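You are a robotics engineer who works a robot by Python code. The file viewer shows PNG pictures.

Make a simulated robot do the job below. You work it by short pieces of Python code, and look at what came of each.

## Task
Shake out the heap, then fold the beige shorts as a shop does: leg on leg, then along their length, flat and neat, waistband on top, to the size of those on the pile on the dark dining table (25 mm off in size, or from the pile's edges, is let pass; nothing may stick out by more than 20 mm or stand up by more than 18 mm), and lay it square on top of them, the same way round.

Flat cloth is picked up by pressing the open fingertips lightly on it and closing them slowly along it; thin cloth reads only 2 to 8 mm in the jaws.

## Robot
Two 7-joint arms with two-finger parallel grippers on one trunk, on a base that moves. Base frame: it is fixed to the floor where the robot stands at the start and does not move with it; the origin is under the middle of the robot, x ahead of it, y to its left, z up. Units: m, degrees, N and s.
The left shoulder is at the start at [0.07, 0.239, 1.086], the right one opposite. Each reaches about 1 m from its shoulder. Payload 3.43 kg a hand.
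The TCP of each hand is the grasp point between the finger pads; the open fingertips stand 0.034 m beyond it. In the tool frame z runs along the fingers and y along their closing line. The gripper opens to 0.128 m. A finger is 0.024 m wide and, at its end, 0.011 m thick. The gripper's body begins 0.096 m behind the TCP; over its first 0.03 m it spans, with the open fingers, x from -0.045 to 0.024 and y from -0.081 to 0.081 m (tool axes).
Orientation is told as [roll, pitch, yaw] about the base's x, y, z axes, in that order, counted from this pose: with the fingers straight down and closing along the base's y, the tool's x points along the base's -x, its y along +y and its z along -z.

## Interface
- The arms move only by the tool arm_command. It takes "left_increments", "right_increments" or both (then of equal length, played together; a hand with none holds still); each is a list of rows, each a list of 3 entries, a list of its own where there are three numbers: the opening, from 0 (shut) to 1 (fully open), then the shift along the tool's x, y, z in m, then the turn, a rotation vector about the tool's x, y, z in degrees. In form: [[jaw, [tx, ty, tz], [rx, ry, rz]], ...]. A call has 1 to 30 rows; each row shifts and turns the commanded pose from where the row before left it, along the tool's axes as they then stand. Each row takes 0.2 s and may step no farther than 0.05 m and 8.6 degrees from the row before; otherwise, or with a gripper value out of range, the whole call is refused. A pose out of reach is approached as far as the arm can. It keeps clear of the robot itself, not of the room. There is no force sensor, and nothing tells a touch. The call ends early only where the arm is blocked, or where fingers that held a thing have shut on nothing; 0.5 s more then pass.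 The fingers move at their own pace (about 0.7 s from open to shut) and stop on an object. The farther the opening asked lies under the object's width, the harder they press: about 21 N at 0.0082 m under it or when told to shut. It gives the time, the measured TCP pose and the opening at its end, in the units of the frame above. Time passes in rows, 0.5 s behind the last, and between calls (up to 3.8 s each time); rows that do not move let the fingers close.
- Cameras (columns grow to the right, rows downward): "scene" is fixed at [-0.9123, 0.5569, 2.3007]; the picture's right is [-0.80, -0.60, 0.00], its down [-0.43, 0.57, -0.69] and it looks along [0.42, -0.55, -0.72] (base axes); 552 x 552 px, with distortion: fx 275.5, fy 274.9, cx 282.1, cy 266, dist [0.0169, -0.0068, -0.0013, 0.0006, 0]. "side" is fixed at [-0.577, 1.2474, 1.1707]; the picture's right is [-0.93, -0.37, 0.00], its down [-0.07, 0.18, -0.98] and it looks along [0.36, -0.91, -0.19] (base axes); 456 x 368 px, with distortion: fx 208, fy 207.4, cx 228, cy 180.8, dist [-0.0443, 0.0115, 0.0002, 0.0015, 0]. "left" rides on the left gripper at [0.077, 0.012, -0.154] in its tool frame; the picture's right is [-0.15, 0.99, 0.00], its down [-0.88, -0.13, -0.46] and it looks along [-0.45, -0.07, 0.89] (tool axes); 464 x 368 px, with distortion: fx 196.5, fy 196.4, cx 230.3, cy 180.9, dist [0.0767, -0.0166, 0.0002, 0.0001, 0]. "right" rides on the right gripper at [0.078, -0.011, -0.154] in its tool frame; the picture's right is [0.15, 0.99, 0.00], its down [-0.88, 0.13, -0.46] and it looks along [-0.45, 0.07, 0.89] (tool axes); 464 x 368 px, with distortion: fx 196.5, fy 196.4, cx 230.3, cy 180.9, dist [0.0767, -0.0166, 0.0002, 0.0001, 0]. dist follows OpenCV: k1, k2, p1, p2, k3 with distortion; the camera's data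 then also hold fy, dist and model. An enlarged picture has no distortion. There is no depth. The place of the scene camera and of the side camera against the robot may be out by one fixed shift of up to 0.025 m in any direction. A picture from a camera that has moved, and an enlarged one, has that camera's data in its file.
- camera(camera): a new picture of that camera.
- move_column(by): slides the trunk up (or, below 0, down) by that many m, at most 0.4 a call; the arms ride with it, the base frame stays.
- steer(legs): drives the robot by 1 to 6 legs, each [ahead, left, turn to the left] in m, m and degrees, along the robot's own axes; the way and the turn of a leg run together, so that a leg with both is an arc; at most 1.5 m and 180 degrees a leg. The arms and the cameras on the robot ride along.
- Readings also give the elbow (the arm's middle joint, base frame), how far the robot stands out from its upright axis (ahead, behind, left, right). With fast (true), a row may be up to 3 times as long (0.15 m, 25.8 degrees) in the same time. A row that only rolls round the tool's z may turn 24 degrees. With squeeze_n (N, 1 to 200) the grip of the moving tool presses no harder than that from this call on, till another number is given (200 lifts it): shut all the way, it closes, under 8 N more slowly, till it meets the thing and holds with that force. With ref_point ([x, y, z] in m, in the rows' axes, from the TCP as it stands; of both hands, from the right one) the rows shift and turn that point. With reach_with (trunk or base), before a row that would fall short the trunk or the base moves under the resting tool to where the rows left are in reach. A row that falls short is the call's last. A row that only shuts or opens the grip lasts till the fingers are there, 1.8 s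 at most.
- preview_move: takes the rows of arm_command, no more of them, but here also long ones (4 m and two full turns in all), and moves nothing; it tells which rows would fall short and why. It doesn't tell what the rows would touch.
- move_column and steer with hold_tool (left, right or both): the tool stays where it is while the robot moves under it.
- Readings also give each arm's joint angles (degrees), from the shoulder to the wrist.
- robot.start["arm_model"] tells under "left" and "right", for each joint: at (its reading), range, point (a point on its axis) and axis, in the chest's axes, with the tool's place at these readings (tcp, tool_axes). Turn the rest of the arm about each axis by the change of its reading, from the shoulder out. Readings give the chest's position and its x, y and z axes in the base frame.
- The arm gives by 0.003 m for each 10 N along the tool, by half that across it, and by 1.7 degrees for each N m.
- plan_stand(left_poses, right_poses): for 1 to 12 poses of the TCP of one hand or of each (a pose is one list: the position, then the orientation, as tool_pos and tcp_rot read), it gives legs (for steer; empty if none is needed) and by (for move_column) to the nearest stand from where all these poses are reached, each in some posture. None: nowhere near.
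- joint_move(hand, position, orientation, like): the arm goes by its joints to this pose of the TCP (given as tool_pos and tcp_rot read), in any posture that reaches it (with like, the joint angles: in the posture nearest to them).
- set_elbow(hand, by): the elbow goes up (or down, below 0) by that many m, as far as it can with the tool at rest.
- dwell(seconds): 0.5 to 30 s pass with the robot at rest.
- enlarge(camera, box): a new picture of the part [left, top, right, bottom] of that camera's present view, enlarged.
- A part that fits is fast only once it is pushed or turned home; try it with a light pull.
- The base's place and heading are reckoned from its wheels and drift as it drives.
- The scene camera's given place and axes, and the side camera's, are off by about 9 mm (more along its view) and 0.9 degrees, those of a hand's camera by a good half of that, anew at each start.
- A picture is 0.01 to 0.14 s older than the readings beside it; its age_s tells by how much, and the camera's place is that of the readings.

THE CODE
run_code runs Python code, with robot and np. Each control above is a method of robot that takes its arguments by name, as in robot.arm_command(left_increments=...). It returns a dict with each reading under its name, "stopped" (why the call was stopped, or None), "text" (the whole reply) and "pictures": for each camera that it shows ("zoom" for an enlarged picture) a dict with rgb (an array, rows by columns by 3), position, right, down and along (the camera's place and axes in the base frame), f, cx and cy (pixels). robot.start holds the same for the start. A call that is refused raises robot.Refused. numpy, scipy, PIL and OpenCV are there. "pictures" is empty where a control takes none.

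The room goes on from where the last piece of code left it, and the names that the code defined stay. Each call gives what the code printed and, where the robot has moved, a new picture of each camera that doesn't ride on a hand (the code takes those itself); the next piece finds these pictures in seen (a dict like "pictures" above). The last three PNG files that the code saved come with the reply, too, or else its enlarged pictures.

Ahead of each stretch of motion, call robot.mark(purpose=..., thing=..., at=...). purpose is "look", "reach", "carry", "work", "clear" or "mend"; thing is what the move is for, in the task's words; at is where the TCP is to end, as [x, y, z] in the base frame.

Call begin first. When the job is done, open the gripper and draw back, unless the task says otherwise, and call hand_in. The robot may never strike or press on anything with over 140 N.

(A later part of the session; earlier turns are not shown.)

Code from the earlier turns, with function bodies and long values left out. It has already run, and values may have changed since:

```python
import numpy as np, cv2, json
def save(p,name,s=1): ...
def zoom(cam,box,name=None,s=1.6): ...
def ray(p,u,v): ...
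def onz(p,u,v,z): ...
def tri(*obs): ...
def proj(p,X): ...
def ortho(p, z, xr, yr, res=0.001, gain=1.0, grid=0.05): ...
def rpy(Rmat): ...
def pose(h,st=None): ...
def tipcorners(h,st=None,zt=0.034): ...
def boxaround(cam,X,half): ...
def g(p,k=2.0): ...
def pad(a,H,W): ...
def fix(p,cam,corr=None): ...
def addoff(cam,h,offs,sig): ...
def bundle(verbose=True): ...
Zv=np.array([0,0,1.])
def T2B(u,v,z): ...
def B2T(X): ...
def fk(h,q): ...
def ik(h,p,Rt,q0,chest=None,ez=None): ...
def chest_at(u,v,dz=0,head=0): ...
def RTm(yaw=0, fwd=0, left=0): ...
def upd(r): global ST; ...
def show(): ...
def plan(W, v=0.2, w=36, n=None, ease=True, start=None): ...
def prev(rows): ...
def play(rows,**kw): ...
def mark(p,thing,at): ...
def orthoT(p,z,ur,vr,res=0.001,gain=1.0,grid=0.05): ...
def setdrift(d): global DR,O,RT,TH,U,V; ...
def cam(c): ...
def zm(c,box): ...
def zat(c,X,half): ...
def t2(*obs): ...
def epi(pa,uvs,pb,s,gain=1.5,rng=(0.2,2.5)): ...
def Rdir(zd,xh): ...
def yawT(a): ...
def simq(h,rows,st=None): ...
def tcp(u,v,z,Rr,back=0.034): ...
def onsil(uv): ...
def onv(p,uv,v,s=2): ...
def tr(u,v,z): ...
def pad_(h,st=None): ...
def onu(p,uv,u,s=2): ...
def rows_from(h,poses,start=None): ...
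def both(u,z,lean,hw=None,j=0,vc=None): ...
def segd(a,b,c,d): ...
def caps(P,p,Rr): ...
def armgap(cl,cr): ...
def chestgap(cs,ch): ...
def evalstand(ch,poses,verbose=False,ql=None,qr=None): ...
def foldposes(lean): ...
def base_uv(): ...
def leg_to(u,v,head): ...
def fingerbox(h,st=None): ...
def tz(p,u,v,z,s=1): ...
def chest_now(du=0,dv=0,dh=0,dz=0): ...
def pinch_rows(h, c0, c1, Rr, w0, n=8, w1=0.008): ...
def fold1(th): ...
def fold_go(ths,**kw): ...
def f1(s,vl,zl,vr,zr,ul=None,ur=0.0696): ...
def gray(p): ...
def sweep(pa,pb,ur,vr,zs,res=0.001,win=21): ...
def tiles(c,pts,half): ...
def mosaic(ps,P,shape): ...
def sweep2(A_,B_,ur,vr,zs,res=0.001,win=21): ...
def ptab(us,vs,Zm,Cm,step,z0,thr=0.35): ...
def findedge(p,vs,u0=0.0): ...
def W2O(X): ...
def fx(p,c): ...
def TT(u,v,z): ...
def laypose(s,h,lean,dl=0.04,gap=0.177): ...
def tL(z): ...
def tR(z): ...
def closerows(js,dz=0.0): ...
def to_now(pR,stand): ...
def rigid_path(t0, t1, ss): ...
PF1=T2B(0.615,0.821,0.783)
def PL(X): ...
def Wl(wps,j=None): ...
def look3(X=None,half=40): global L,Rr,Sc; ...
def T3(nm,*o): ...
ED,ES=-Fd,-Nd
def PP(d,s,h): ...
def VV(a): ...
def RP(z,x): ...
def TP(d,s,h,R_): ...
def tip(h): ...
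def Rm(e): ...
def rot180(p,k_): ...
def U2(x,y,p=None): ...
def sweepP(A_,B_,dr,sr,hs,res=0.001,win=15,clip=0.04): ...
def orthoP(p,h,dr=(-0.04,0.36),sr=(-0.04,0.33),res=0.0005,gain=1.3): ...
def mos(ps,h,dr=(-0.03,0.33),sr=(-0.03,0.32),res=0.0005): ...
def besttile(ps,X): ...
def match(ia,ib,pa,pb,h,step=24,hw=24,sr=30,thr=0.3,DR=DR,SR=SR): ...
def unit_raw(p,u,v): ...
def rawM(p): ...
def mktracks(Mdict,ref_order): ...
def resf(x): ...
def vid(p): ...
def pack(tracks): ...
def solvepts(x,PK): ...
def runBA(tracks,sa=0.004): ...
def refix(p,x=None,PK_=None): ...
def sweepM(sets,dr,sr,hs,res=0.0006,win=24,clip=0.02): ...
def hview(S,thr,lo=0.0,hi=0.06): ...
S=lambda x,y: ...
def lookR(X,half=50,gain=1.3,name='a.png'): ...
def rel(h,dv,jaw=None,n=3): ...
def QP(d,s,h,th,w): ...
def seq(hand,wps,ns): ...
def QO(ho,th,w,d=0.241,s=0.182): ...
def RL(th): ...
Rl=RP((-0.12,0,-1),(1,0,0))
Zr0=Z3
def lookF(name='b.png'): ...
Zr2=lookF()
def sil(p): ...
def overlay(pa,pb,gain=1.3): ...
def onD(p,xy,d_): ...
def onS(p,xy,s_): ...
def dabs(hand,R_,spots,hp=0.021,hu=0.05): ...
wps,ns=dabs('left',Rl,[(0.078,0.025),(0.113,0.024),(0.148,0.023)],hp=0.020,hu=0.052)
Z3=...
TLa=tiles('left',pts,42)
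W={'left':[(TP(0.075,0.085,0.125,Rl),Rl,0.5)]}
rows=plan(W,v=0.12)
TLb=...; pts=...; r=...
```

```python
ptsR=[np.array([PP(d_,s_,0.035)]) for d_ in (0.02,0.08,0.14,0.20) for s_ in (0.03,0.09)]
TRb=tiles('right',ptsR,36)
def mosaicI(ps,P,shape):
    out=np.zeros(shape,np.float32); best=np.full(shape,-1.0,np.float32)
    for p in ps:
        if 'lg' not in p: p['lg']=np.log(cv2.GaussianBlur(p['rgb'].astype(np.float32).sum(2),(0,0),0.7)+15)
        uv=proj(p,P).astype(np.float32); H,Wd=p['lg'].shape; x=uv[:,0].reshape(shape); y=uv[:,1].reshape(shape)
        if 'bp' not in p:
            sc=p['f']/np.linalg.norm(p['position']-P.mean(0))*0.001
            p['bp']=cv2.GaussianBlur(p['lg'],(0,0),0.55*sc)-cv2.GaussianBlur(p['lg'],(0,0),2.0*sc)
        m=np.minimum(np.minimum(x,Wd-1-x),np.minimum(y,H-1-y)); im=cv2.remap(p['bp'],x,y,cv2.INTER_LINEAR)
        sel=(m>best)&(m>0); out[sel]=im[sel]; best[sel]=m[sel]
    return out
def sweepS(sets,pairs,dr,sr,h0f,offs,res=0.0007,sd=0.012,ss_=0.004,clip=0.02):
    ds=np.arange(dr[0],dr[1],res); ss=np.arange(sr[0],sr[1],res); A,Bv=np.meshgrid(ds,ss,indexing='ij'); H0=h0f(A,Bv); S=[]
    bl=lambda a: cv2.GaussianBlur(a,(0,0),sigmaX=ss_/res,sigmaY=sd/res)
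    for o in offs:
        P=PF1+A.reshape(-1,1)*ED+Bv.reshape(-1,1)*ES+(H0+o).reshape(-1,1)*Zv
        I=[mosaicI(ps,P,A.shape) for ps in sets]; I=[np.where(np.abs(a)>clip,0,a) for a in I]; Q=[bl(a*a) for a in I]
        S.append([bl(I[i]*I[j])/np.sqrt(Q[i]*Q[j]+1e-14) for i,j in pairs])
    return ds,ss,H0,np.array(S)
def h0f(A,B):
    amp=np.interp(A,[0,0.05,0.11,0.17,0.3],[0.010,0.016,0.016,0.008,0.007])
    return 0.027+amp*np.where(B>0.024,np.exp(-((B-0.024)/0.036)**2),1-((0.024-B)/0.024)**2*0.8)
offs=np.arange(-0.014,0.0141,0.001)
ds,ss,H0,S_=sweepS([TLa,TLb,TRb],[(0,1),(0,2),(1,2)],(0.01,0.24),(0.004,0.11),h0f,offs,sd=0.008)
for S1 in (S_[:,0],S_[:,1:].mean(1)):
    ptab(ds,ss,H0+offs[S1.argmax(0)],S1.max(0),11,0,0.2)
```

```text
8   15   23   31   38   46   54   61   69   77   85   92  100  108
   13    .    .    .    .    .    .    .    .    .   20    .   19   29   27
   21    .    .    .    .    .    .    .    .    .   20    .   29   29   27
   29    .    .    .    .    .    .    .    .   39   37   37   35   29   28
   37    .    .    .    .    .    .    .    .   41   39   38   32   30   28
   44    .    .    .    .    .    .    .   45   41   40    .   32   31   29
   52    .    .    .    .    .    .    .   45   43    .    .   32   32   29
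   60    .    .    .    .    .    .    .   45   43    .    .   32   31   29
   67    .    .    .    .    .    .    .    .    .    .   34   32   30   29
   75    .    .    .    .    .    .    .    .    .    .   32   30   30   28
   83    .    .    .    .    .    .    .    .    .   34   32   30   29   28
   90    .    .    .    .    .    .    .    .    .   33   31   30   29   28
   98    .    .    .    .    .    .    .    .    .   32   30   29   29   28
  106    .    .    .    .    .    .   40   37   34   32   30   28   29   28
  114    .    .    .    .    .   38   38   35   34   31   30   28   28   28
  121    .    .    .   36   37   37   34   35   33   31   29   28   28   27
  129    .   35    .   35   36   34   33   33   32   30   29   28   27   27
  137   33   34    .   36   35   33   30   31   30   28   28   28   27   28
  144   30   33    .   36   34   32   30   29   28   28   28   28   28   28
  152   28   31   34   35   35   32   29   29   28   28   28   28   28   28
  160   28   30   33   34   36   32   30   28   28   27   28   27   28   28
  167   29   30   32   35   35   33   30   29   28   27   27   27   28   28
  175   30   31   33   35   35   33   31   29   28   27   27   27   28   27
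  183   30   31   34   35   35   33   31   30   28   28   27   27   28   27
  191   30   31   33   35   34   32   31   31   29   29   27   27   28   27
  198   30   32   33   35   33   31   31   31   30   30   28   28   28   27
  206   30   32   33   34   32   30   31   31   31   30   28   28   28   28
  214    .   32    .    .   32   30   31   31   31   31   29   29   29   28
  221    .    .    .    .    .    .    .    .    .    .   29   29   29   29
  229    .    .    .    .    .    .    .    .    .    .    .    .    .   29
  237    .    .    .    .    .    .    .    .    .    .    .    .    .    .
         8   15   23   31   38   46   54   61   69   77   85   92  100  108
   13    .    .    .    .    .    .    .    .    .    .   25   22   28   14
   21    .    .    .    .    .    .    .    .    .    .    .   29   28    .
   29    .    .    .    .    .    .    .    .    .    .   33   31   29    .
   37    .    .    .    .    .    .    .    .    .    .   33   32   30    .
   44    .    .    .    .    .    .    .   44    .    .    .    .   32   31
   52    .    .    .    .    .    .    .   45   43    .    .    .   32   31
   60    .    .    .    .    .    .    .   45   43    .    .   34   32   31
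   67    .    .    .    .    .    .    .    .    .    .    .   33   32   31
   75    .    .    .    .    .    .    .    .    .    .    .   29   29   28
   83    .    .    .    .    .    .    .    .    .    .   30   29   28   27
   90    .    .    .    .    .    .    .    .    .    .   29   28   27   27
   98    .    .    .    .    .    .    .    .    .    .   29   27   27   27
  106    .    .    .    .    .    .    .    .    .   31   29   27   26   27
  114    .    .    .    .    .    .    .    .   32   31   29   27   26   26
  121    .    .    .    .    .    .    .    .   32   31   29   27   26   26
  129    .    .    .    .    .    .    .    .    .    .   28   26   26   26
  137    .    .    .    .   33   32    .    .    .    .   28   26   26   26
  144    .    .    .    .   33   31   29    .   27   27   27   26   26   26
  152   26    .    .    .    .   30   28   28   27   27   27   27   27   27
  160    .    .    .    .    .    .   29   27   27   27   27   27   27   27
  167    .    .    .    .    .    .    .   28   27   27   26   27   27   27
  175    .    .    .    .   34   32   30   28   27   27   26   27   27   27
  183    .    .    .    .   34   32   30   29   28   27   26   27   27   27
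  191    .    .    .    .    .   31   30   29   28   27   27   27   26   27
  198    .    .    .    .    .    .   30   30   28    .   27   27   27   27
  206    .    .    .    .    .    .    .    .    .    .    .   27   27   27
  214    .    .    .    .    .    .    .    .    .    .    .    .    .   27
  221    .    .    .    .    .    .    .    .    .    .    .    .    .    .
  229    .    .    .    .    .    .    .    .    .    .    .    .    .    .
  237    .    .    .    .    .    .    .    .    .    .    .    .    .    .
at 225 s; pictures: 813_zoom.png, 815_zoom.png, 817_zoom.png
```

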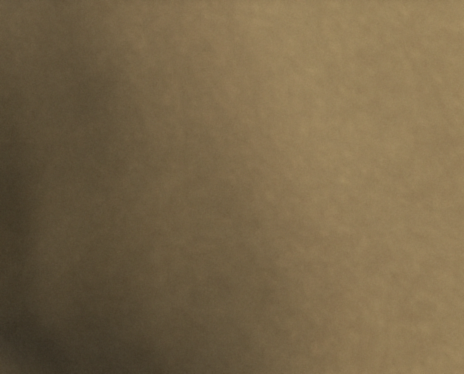

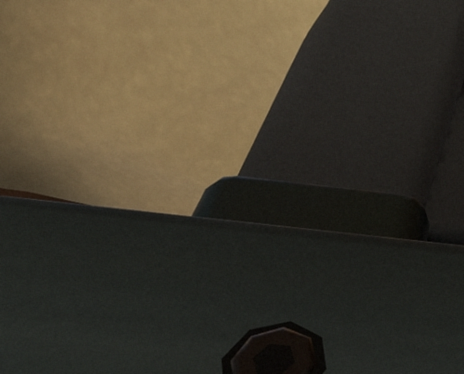

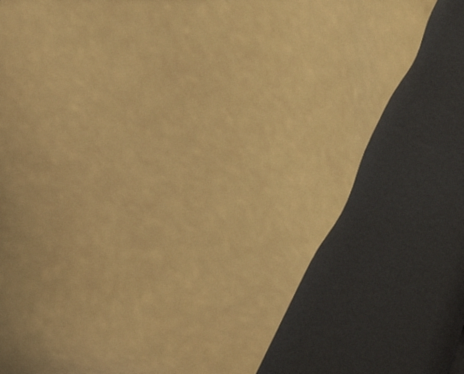

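```python
def h0f(A,B):
    amp=np.interp(A,[0,0.05,0.11,0.17,0.3],[0.010,0.018,0.012,0.008,0.007]); c=np.interp(A,[0,0.06,0.13],[0.045,0.045,0.032])
    return 0.027+amp*np.exp(-((B-c)/0.036)**2)
offs=np.arange(-0.02,0.0201,0.001)
ds,ss,H0,S_=sweepS([TLa,TLb,TRb],[(0,1),(0,2),(1,2)],(0.005,0.15),(0.0,0.11),h0f,offs,sd=0.007,ss_=0.005)
for S1 in (S_[:,0],S_[:,2],S_.mean(1)):
    ptab(ds,ss,H0+offs[S1.argmax(0)],S1.max(0),11,0,0.1)
p=zat('left',np.array([PP(0.06,0.045,0.04)]),45); a=p['rgb'].astype(np.float32).mean(2); a=cv2.GaussianBlur(a,(0,0),1.5); save(np.clip((a-30)*2.6,0,255).astype(np.uint8)[::-1,::-1].copy(),'a.png',2)
p=zat('right',np.array([PP(0.06,0.05,0.04)]),45); a=p['rgb'].astype(np.float32).mean(2); a=cv2.GaussianBlur(a,(0,0),1); save(np.clip((a-30)*2.4,0,255).astype(np.uint8)[::-1,::-1].copy(),'b.png',2)
```

```text
4   11   19   27   34   42   50   57   65   73   80   88   96  104
    8    .    .    .   29   42    .    .    .   50   43   41   27   26   26
   16    .    .    .    .    .    .   30    .    .   20   18   15   28   27
   24    .    .    .   18    .    .    .    .    .   36   34   31   28   27
   32    .    .    .    .    .    .    .    .   41   38   36   38   31   30
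   39   20   37    .    .   23    .    .    .   43   40   37   34   31   30
   47    .    .    .    .    .    .    .   47   44   42   39   34   32   31
   55    .    .    .    .   49   49    .   48   45   43   40   36   33   31
   62   34   43    .    .   47   47    .   46   43   40   39   33   31   30
   70   38   48   46    .    .   46    .   43   40   37   33   32   31   29
   78   37    .    .    .   62    .   43   42   39   34   33   32   31   29
   86   17   15   17    .    .   43   42   40   37   34   32   30   30   29
   93   17   19   37    .   42   43   42   39   37   34   32   30   30   29
  101   17   37   37   39   42   42   41   39   36   34   31   29   29   28
  109   48   36   38   38   39   40   39   39   36   33   31   28   29   28
  116    .   35   39   38   38   37   37   37   35   32   30   28   28   27
  124   31   35   33   35   36   36   35   34   33   31   29   28   28   27
  132   32   34   33   35   36   35   32   31   32   30   29   28   27   27
  139   31   33   35   35   35   33   31   30   29   29   29   28   27   27
  147   38   16   34   34   34   33   30   30   29   28   28   28   28   28
         4   11   19   27   34   42   50   57   65   73   80   88   96  104
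    8   35   21   51   28   29   24   24   20   18   27   26   30   29   30
   16   32   22   25   28   31   26   25   21   19   33   15   14   13   29
   24   47   31   26   36   32   25   25   44   39   37   33   31   30   29
   32   47   25   28   30   39   51   48   45   40   37   35   32   30   29
   39   30   26   29   32   61    .   54   44   42   38   35   33   31   29
   47   31   43   49   35   62    .   46   46   43   40   36   31   33   32
   55   13   46   49   57   38   40   40   46   44   42   39   36   33   32
   62   13   31   34   35   37   40   39   31   44   41   38   36   33   32
   70   14   31   34   57   37   39   38   41   38   39    .   31   30   28
   78   23   31   44   39   38   38   37   40   36   34   32   31   29   28
   86   41   32   37   40   37   41   40   38   35   33   31   29   28   28
   93   31   35   37   38   39   41   41   37   35   33   30   29   28   28
  101   31   33   36   38   39   41   40   38   35   33   30   28   27   27
  109   36   35   36   37   29   38   39   38   34   32   30   27   27   26
  116   37   35   35   36   29    .   35   38   34   32   29   28   27   26
  124   52   51   33   35   34   34   34   32   32   30   29   27   27   26
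  132   37   51   33   33   34   33   30   31   31   29   28   27   26   26
  139   12    .   33   33   33   32   30   28   28   28   28   27   26   26
  147   12   36   37   33   32   32   29   28   28   28   27   27   26   26
         4   11   19   27   34   42   50   57   65   73   80   88   96  104
    8    .    .    .    .    .    .    .    .    .   44   24   30   12   12
   16    .    .    .    .    .    .    .    .    .    .   16   30   13   15
   24    .    .    .    .    .    .    .    .   40   37   33   31   30   29
   32    .    .    .    .    .    .   34    .   41   37   35   32   30   29
   39   17    .    .    .    .    .   35   44   42   39   35   33   31   30
   47    .    .    .   37    .    .    .   46   44   41   36   33   33   31
   55    .    .    .    .    .    .    .   47   44   42   39   36   33   31
   62    .    .    .   35   37    .    .   46   44   41   38   35   33   31
   70    .    .    .    .    .    .    .   41   38   39   36   33   33   29
   78    .    .    .    .    .    .    .   40   37   34   32   31   30   28
   86   15    .   37    .    .   22    .   40   36   33   31   29   28   28
   93   15   35   36   38    .   43    .    .    .   33   31   29   28   28
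  101    .   35   36   38   39   42   40   39   36   33   30   28   27   27
  109    .   35   37   37   38   40   39   39   35   32   30   28   27   26
  116    .   35    .    .   37   36   36   38   34   32   29   28   27   26
  124    .   35    .   35   34   34   34   33   32   30   29   28   27   26
  132    .   34   33   33   34   33   32   31   31   29   28   27   26   26
  139    .   31   33   34   33   32   30   29   28   28   28   27   26   26
  147   22   31   32   33   33   32   29   28   28   28   28   27   26   26
at 225 s; pictures: a.png, b.png
```

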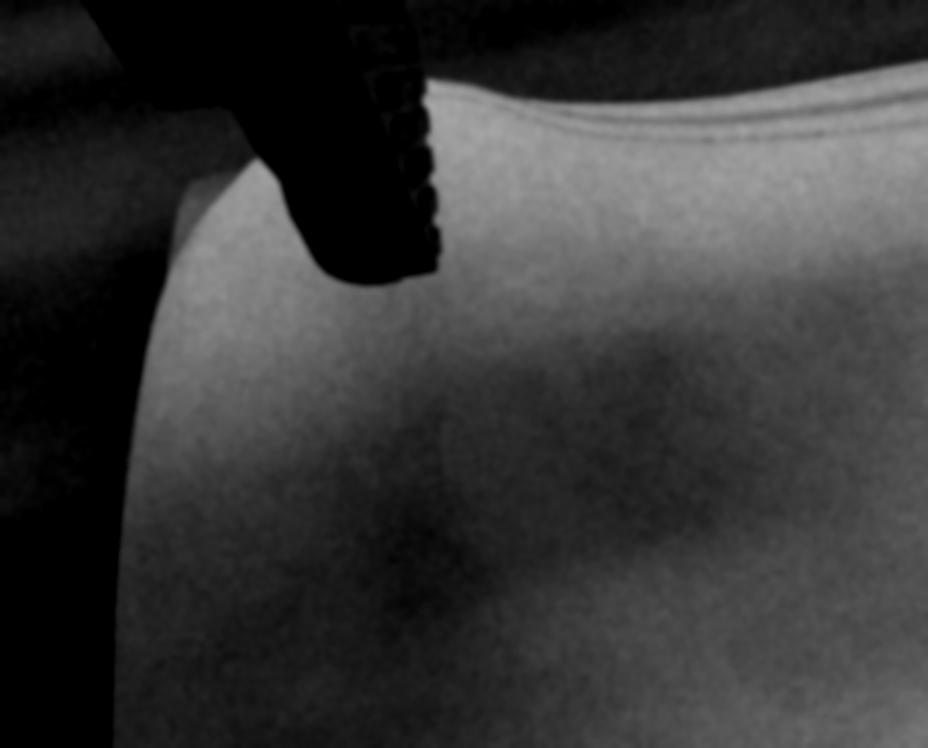

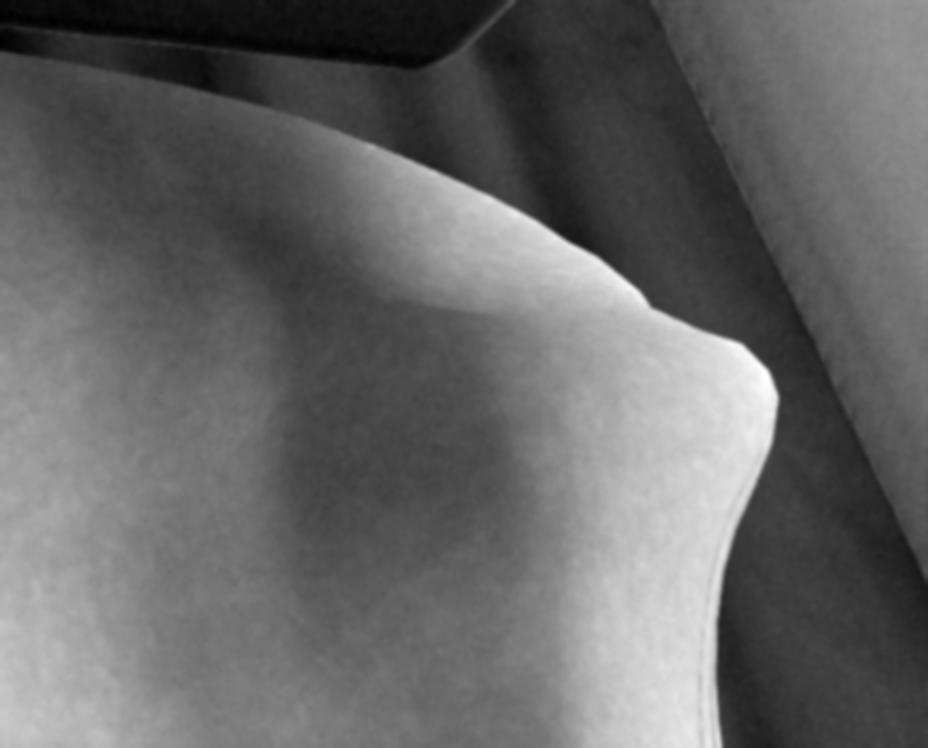

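```python
Zr4=lookF()
W={'left':[(TP(0.047,0.06,0.065,Rl),Rl,0.0),(TP(0.046,0.056,0.048,Rl),Rl,0.0),(TP(0.045,0.05,0.021,Rl),Rl,0.0)]}
rows=plan(W,v=[0.09,0.05,0.035]); r=prev(rows)
if 'every row is in reach' in r['text']:
    mark('work','beige shorts',W['left'][-1][0])
    r=play(rows); show(); print(tip('left'))
    Lz=zat('left',np.array([PP(0.07,0.04,0.03)]),110); save(rot180(Lz,1.7),'a.png',2); Zr5=lookF(); save(overlay(Zr4,Zr5),'b.png',2)
```

```text
11 rows; every row is in reach
left uvz [0.5609 0.7771 0.8402] xyz [1.1568, 0.5052, 0.8402] [-0.1, -6.9, -18.8] w 0.0 q [78.9, 12.3, -106.1, 71.4, -101.9, 66.3, -110.9]
right uvz [0.2861 0.6821 0.8627] xyz [0.8685, 0.4679, 0.8627] [-11.5, 0.2, 71.3] w 0.0449 q [47.1, 32.4, -75.5, 128.3, -136.6, 101.3, 169.7]
t 227.4 base [0.5025, 0.75, -23.6] chest [0.5068, 0.7443, 1.2901] stopped None
[0.0442 0.0503 0.0234]
at 227 s; pictures: scene, side, a.png, b.png
```

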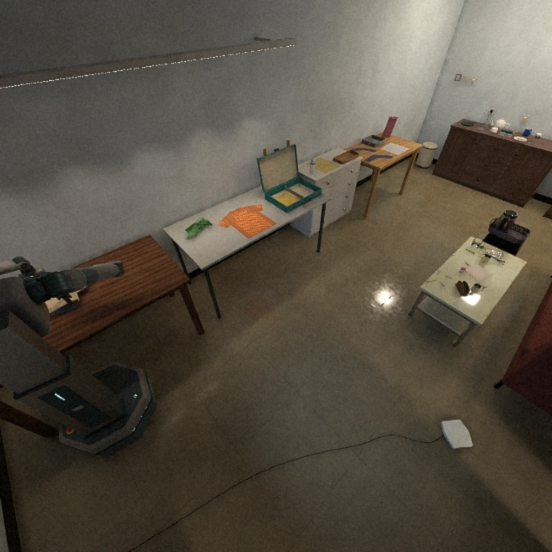

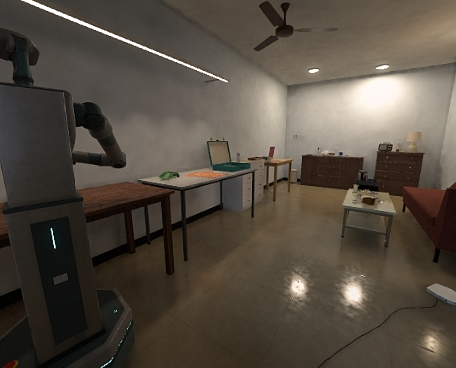

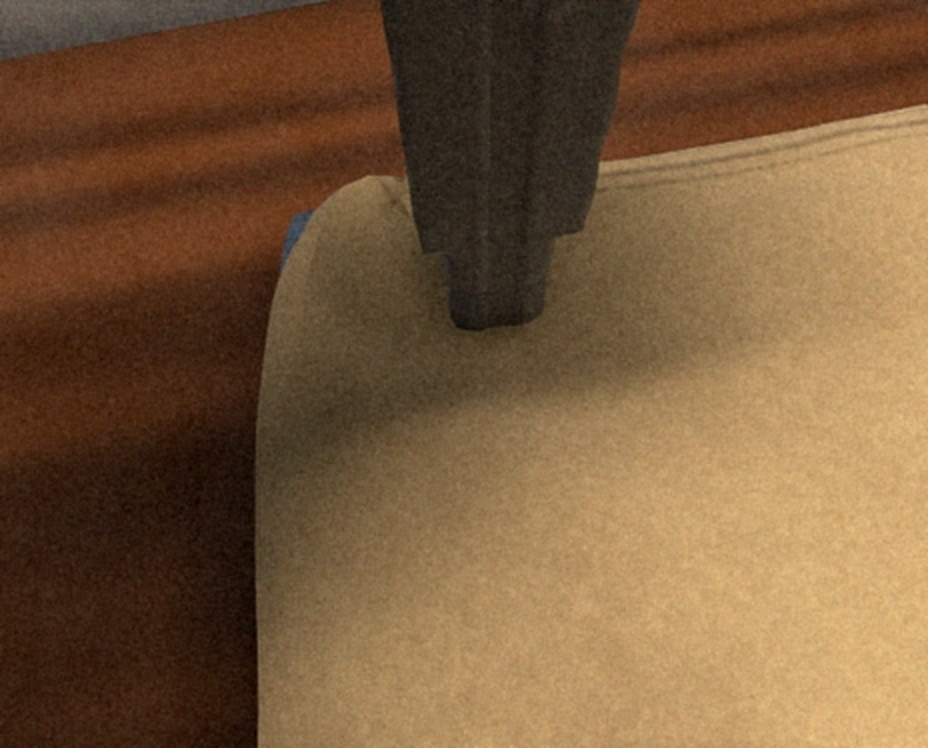

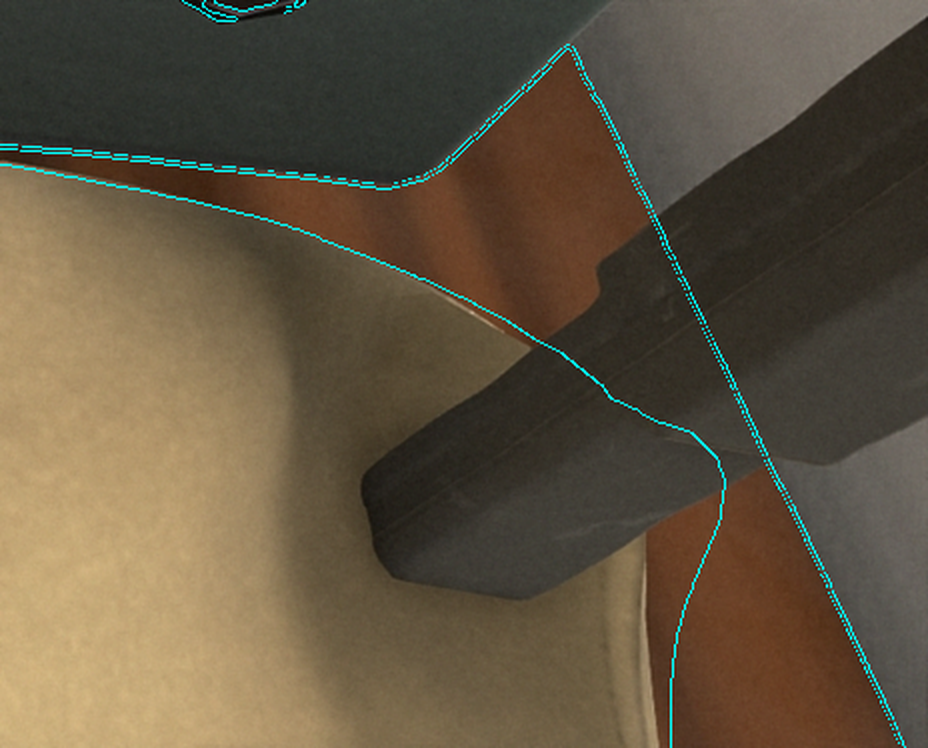

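```python
W={'left':[(TP(0.044,0.05,0.06,Rl),Rl,0.0),(TP(0.005,0.075,0.095,Rl),Rl,0.0)]}
rows=plan(W,v=[0.05,0.09]); r=prev(rows)
def foldmap(sets,pairs,h0f,dr=(0.005,0.15),sr=(0.0,0.11),thr=0.1):
    offs=np.arange(-0.018,0.0181,0.001)
    ds,ss,H0,S_=sweepS(sets,pairs,dr,sr,h0f,offs,sd=0.007,ss_=0.005)
    S1=S_.mean(1); ptab(ds,ss,H0+offs[S1.argmax(0)],S1.max(0),11,0,thr); return ds,ss,H0+offs[S1.argmax(0)],S1.max(0)
if 'every row is in reach' in r['text']:
    mark('clear','beige shorts',W['left'][-1][0])
    r=play(rows); show(); print(tip('left'))
    Lz=zat('left',np.array([PP(0.07,0.04,0.03)]),100); save(rot180(Lz,1.7),'a.png',2); Zr6=lookF(); save(overlay(Zr4,Zr6),'b.png',2)
    pts=[np.array([PP(d_,s_,0.035)]) for d_ in (0.02,0.07,0.12) for s_ in (0.02,0.075)]
    TLc=tiles('left',pts,40); TRc=tiles('right',pts,36)
    def h0f(A,B):
        amp=np.interp(A,[0,0.05,0.11,0.17,0.3],[0.010,0.016,0.012,0.008,0.007])
        return 0.027+amp*np.exp(-((B-0.03)/0.04)**2)
    o_=foldmap([TLc,TRc],[(0,1)],h0f)
```

```text
8 rows; every row is in reach
left uvz [0.597  0.7477 0.9095] xyz [1.1862, 0.4691, 0.9095] [-0.1, -6.6, -18.7] w 0.0 q [83.4, 8.1, -102.5, 63.0, -96.0, 71.7, -117.7]
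right uvz [0.2863 0.6819 0.8626] xyz [0.8686, 0.4677, 0.8626] [-11.5, 0.2, 71.3] w 0.0449 q [47.1, 32.3, -75.5, 128.4, -136.6, 101.4, 169.8]
t 229.6 base [0.5025, 0.75, -23.6] chest [0.5073, 0.7438, 1.29] stopped None
[0.0049 0.075  0.0927]
         4   11   19   27   34   42   50   57   65   73   80   88   96  104
    8   47   48   55   49   56   33   32   30    .   43   41    .   46   26
   16   32   49   33   57   57   34   43   41   38   30   28    .   14   26
   24   29   31   50   44   45   44   44   42   39   35   33   32   28   26
   32   30   28   51   58   46   45   45   43   38   35   33   32   30   44
   39   26   29   39   40   41   46   46   43   39   36   33   32   31   31
   47   27   38   39   41   41   43   46   41   39   36   18   33   32   32
   55   27   38   40   38   42   43   22   41   39   37   35   33   32   32
   62   32   37   39   41   41   42   23   41   39   37   14   33   21   16
   70   31   23   37   41   41   26   41   44   20   15   14   30   28   27
   78   21   22   39   40   33   32   40   37   33   31   30   29   27   26
   86   21   29   39   40   32   32   33   37   33   30   29   28   27   26
   93   30   29   38   39   41   32   41   39   27   31   29   28   27   26
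  101   30   35   38   39   40   24   41   39   27   25   30   28   27   26
  109   21   35   36   37   25   39   31   30   35   32   29   27   27   26
  116   20   34   36   36   35   39   37   22   33   32   29   27   27   26
  124   32   34   35   35   35   34   36   34   32   31   29   27   27   26
  132   29   33   34   34   34   34   35   33   32   30   28   27   27   26
  139    .    .   28   34   34   33   32   32   31   29   28   27   27   26
  147    .    .    .    .    .   33    .    .    .   28   28   27   27   26
at 230 s; pictures: scene, side, a.png, b.png
```

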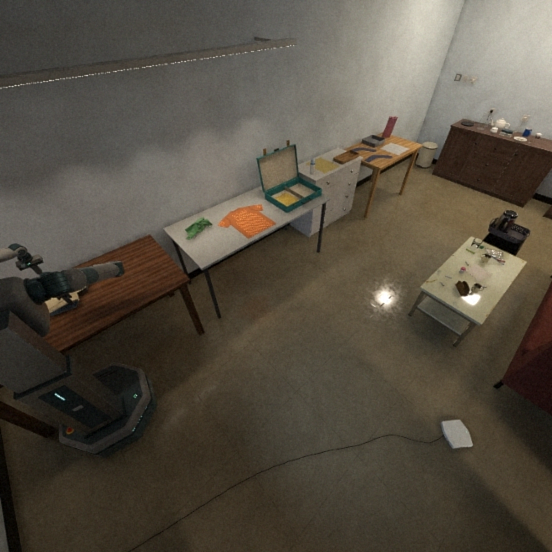

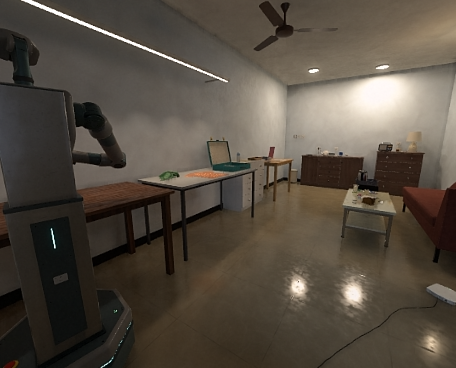

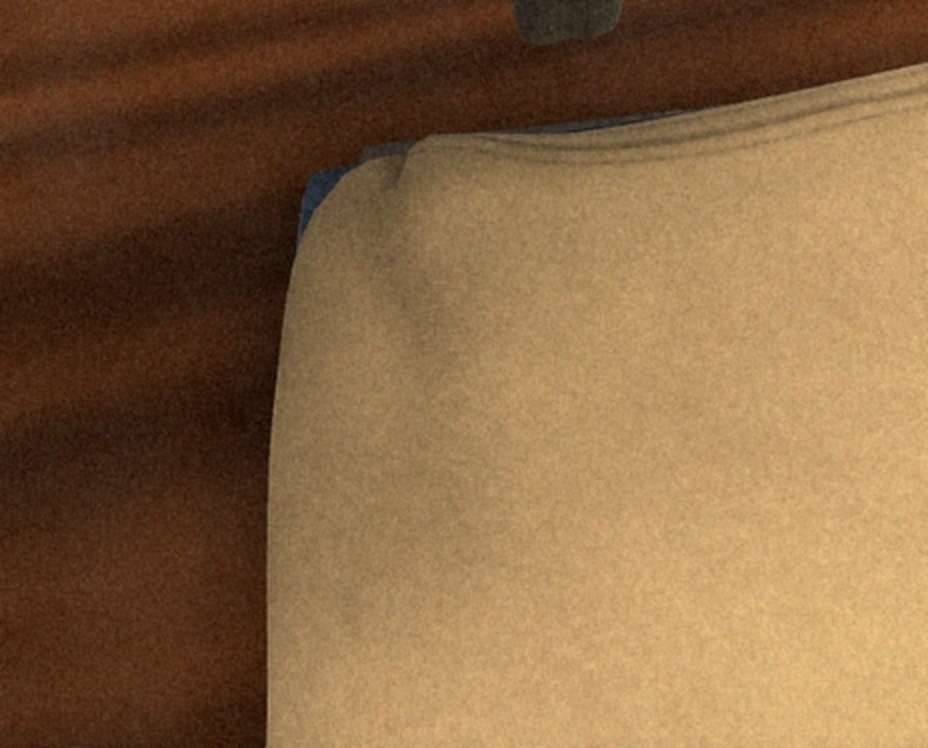

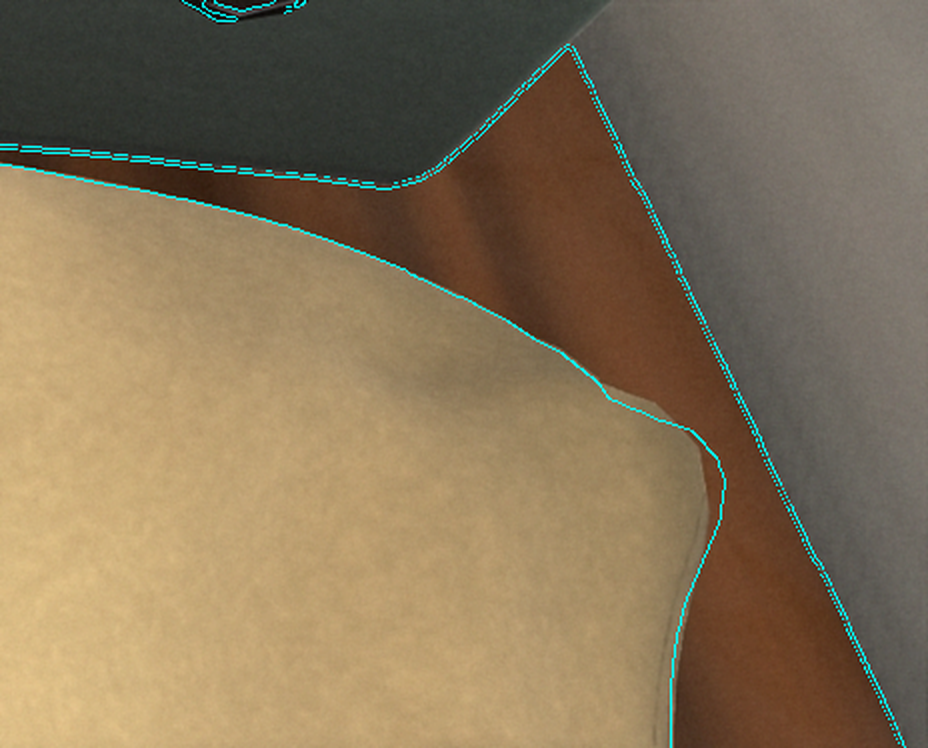

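```python
Rl0=RP((0,0,-1),(1,0,0))
wps=[(TP(0.02,0.046,0.058,Rl0),Rl0,0.0),(TP(0.02,0.04,0.0195,Rl0),Rl0,0.0),(TP(0.02,0.04,0.0195,Rl0),Rl0,0.0)]
rows=seq('left',wps,[3,5,1]); r=prev(rows)
if 'every row is in reach' in r['text']:
    mark('work','beige shorts',wps[-1][0])
    r=play(rows); show(); print(tip('left'))
    Lz=zat('left',np.array([PP(0.05,0.04,0.03)]),90); save(rot180(Lz,1.7),'a.png',2); Zr7=lookF(); save(overlay(Zr6,Zr7),'b.png',2)
```

```text
9 rows; every row is in reach
left uvz [0.5908 0.784  0.8381] xyz [1.1875, 0.5059, 0.8381] [-0.1, -0.2, -18.7] w 0.0 q [77.1, 8.7, -102.4, 55.8, -93.0, 70.7, -126.1]
right uvz [0.2859 0.6821 0.8629] xyz [0.8683, 0.4679, 0.8629] [-11.5, 0.2, 71.3] w 0.0449 q [47.1, 32.4, -75.5, 128.4, -136.6, 101.4, 169.8]
t 231.7 base [0.5025, 0.75, -23.6] chest [0.5066, 0.7443, 1.2901] stopped None
[0.0193 0.0398 0.0211]
at 232 s; pictures: scene, side, a.png, b.png
```

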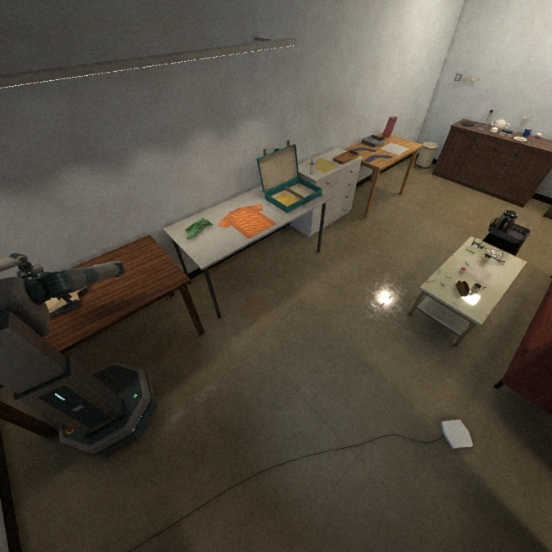

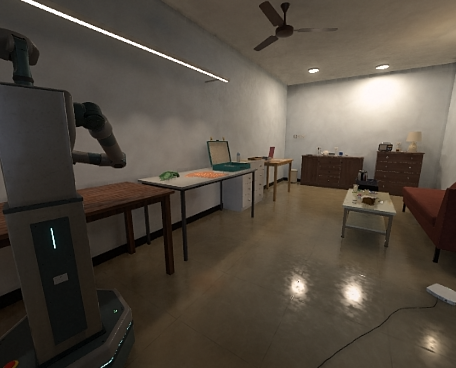

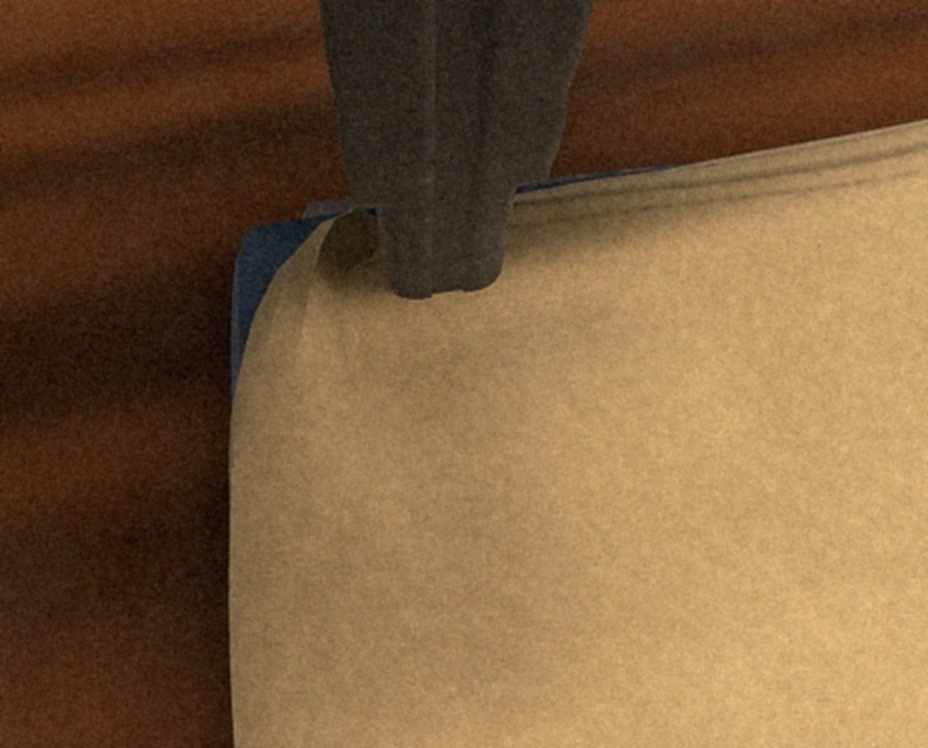

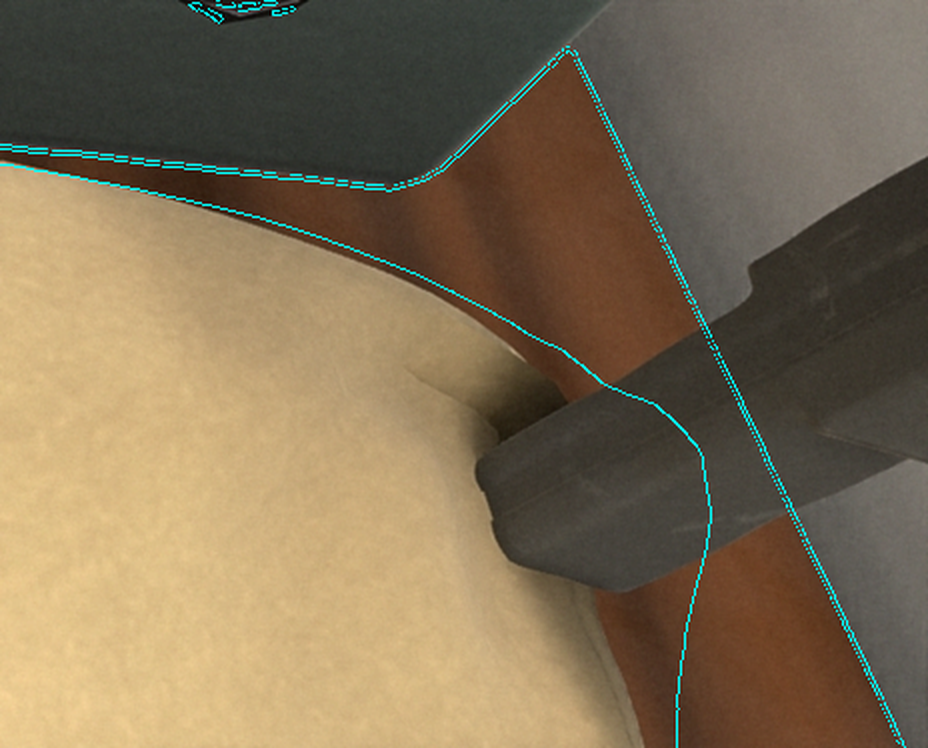

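```python
W={'left':[(TP(0.019,0.04,0.055,Rl0),Rl0,0.0),(TP(0.008,0.075,0.09,Rl),Rl,0.0)]}
rows=plan(W,v=[0.05,0.09]); r=prev(rows)
if 'every row is in reach' in r['text']:
    mark('clear','beige shorts',W['left'][-1][0])
    r=play(rows); show(); print(tip('left'))
    Lz=zat('left',np.array([PP(0.07,0.04,0.03)]),100); save(rot180(Lz,1.7),'a.png',2); Zr8=lookF(); save(overlay(Zr6,Zr8),'b.png',2)
    TLc=tiles('left',pts,40); TRc=tiles('right',pts,36)
    o_=foldmap([TLc,TRc],[(0,1)],h0f)
```

```text
8 rows; every row is in reach
left uvz [0.5937 0.7479 0.9047] xyz [1.183, 0.47, 0.9047] [0.3, -6.8, -18.7] w 0.0 q [83.0, 8.2, -102.7, 63.7, -96.8, 71.6, -116.8]
right uvz [0.2863 0.6818 0.8628] xyz [0.8686, 0.4676, 0.8628] [-11.5, 0.2, 71.3] w 0.0449 q [47.1, 32.4, -75.5, 128.4, -136.6, 101.4, 169.8]
t 233.7 base [0.5025, 0.75, -23.6] chest [0.5072, 0.7438, 1.29] stopped None
[0.0081 0.075  0.0879]
         4   11   19   27   34   42   50   57   65   73   80   88   96  104
    8   47   48   25   26   27   23   25   30   28   43   12   37   44   43
   16   36   25   26   26   29   24   40   16   21   27   25   23   25   43
   24   22   26   44   27   26   25   41   39   37   35   26   32   29   28
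   32   23    .    .   28   27   44   42   40   37   35   34   33   32   28
   39   32    .   42    .   47   45   44   53   50   36   34   33   32   31
   47   24   57   39    .   45   48   46   55   34   37   34   33   32   32
   55   22   25   40   42   46   48   45   44   41   38   35   34   32   32
   62   21   50   40   41   28   49   45   43   41   39   34   33   22   22
   70   47   50   40   42   42   54   53   43   41   33   31   29   28   28
   78   47   49   39   41   41   29   42   28   52   33   30   29   28   26
   86   53   55   39   40   40   43   42   30   26   31   29   28   27   26
   93   21   36   38   34   35   43   41   33   27   31   29   28   27   26
  101   21   36   38   34   33   47   41   33   27   32   30   28   27   26
  109   21   36   37   43   47   46   40   36   35   32   29   27   27   26
  116   44   34   36   36   36   29   37   35   33   32   29   27   27   26
  124   19   34   35   36   36   28   36   34   32   31   29   27   27   26
  132   20   32   35   34   34   34   45   33   32   30   29   27   27   26
  139   19   32   33   34   34   33   32   30   29   29   28   27   27   26
  147    .    .    .    .   33   33   31   30   28   28   28   27   27   27
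at 234 s; pictures: scene, side, a.png, b.png
```

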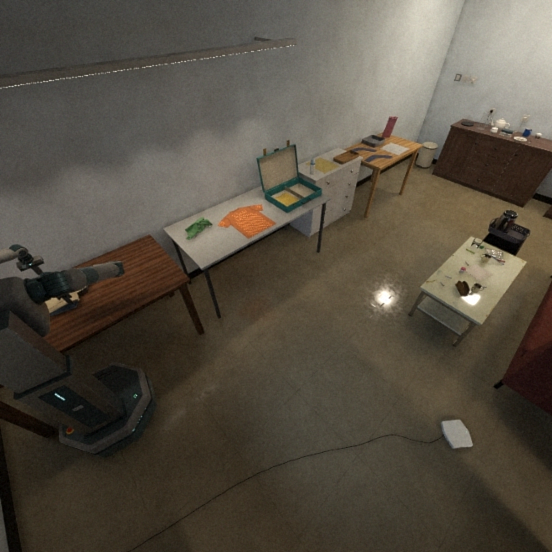

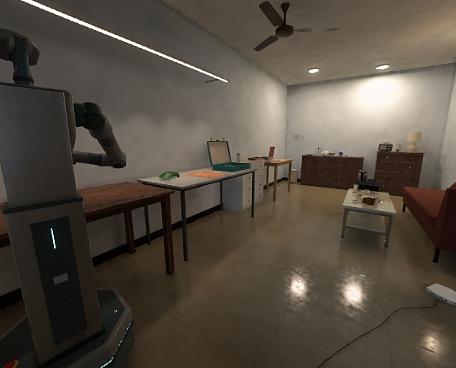

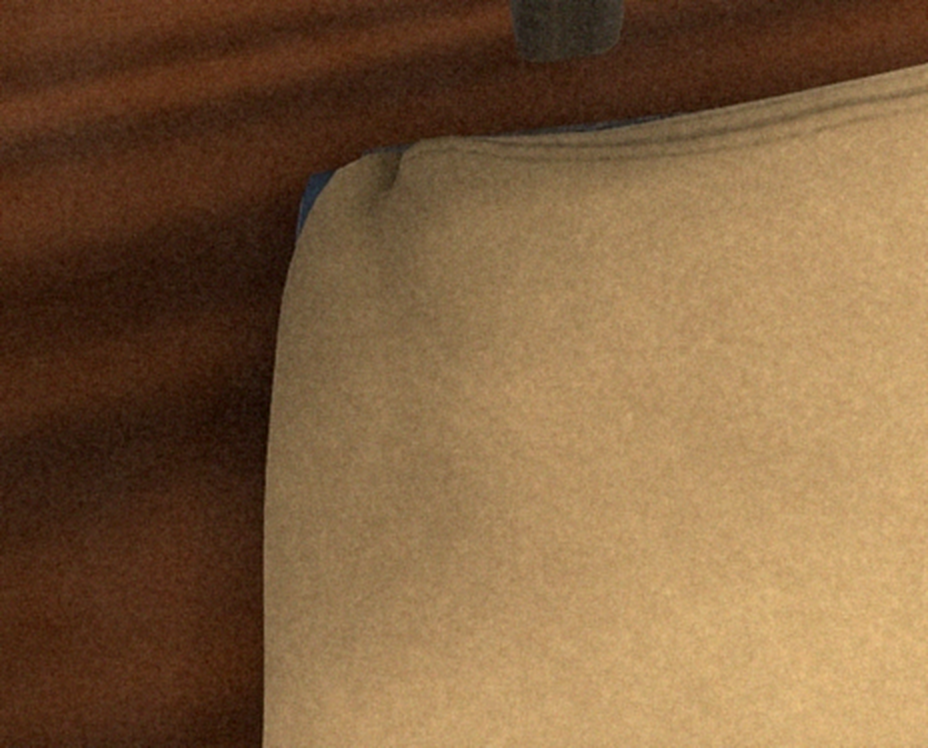

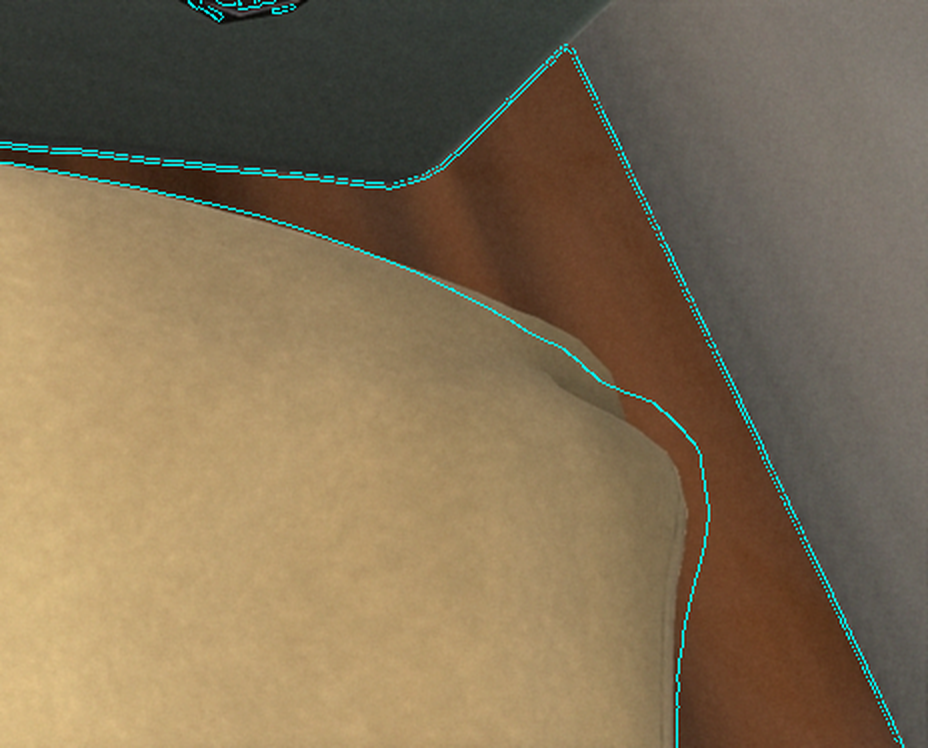

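```python
wps=[(TP(0.026,0.2,0.075,Rl),Rl,0.0),(TP(0.028,0.238,0.045,Rl),Rl,0.0),(TP(0.028,0.238,0.0185,Rl),Rl,0.0)]
rows=plan({'left':wps},v=[0.12,0.08,0.04]); r=prev(rows)
def lookAll(fold=True):
    global Lz,Zr9,TLc,TRc,Z3
    Lz=zm('left',[60,0,464,290]); save(rot180(Lz,1.6),'a.png',2); Zr9=lookF(); save(overlay(Zr8,Zr9),'b.png',2)
    Z3=zm('right',[0,0,260,200]); save(rot180(Z3,1.3),'c.png',2)
    if fold:
        TLc=tiles('left',pts,40); TRc=tiles('right',pts,36); return foldmap([TLc,TRc],[(0,1)],h0f)
if 'every row is in reach' in r['text']:
    mark('work','beige shorts',TP(0.022,0.248,0.0185,Rl))
    r=play(rows); print(tip('left')); Zw0=zat('right',np.array([PP(0.05,0.24,0.025)]),60)
    r=play(rel('left',(-0.005,0.010,0),n=3)); print(tip('left'))
    o_=lookAll()
```

```text
13 rows; left hand would fall short: row 12, 13 (row 12: the arm would meet the robot's body; short by 0.005 m and 0.0 degrees; the last pose is in reach with the trunk moved by -0.05 m; with reach_with the robot looks for a place from which the rows are in reach)
at 234 s; pictures: scene, side
```

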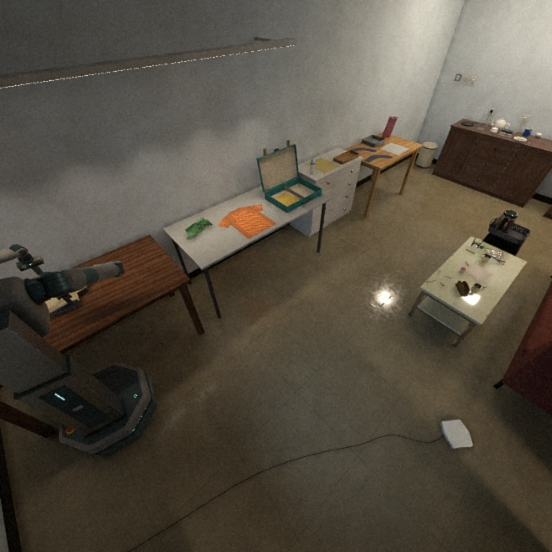

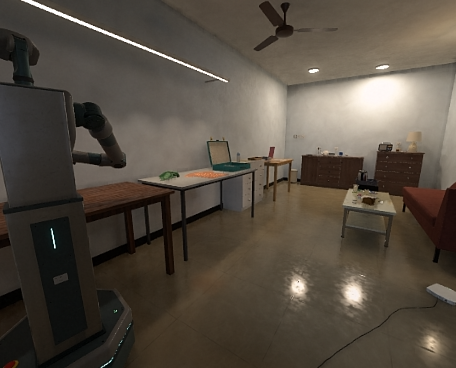

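```python
Rw=RP((-0.12,0.2,-1),(1,0,0))
wps=[(TP(0.026,0.2,0.075,Rw),Rw,0.0),(TP(0.028,0.239,0.045,Rw),Rw,0.0),(TP(0.028,0.239,0.0205,Rw),Rw,0.0)]
rows=plan({'left':wps},v=[0.12,0.08,0.04]); r=prev(rows)
r2=prev(plan({'left':wps+[(TP(0.018,0.258,0.0205,Rw),Rw,0.0)]},v=0.05))
if 'every row is in reach' in r['text'] and 'every row is in reach' in r2['text']:
    mark('work','beige shorts',TP(0.023,0.249,0.0205,Rw))
    r=play(rows); print(tip('left')); Zw0=zat('right',np.array([PP(0.05,0.24,0.025)]),60)
    r=play(rel('left',(-0.005,0.010,0),n=3)); print(tip('left'))
    o_=lookAll()
```

```text
13 rows; every row is in reach
23 rows; every row is in reach
[0.0279 0.2402 0.0211]
[0.0228 0.2491 0.0212]
         4   11   19   27   34   42   50   57   65   73   80   88   96  104
    8    .    .    .    .    .    .    .   19   17   29   28   29   29   29
   16    .    .    .    .    .    .    .   19   17   16    .   29   29   29
   24    .    .    .    .    .    .    .    .    .   35   34   32   30   28
   32    .    .    .    .    .    .    .    .   30   35   34   33   32   29
   39    .    .    .    .    .    .    .    .    .   37   35   34   33   32
   47    .    .    .    .    .    .    .    .    .   37   36   35   34   33
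   55    .    .    .    .    .    .    .    .    .    .   36   35   34   33
   62    .    .    .    .    .    .    .    .    .    .   35   35   34   30
   70    .    .    .    .    .    .    .    .    .    .    .   30   28   27
   78    .    .    .    .    .    .    .    .    .    .   18   29   27   26
   86    .    .    .    .    .    .    .    .    .    .   18   28   27   26
   93    .    .    .    .    .    .    .    .    .    .    .   28   27   26
  101    .    .    .    .    .    .    .    .    .    .    .   28   27   26
  109    .    .    .    .    .    .    .    .    .    .    .    .   26   25
  116    .    .    .    .    .    .    .    .    .    .    .    .   26   26
  124    .    .    .    .    .    .    .    .    .    .    .    .   27   26
  132    .    .    .    .    .    .    .    .    .    .    .    .    .   26
  139    .    .    .    .    .    .    .    .    .    .    .    .    .    .
  147    .    .    .    .    .    .    .    .    .    .    .    .    .    .
at 238 s; pictures: scene, side, a.png, b.png, c.png
```

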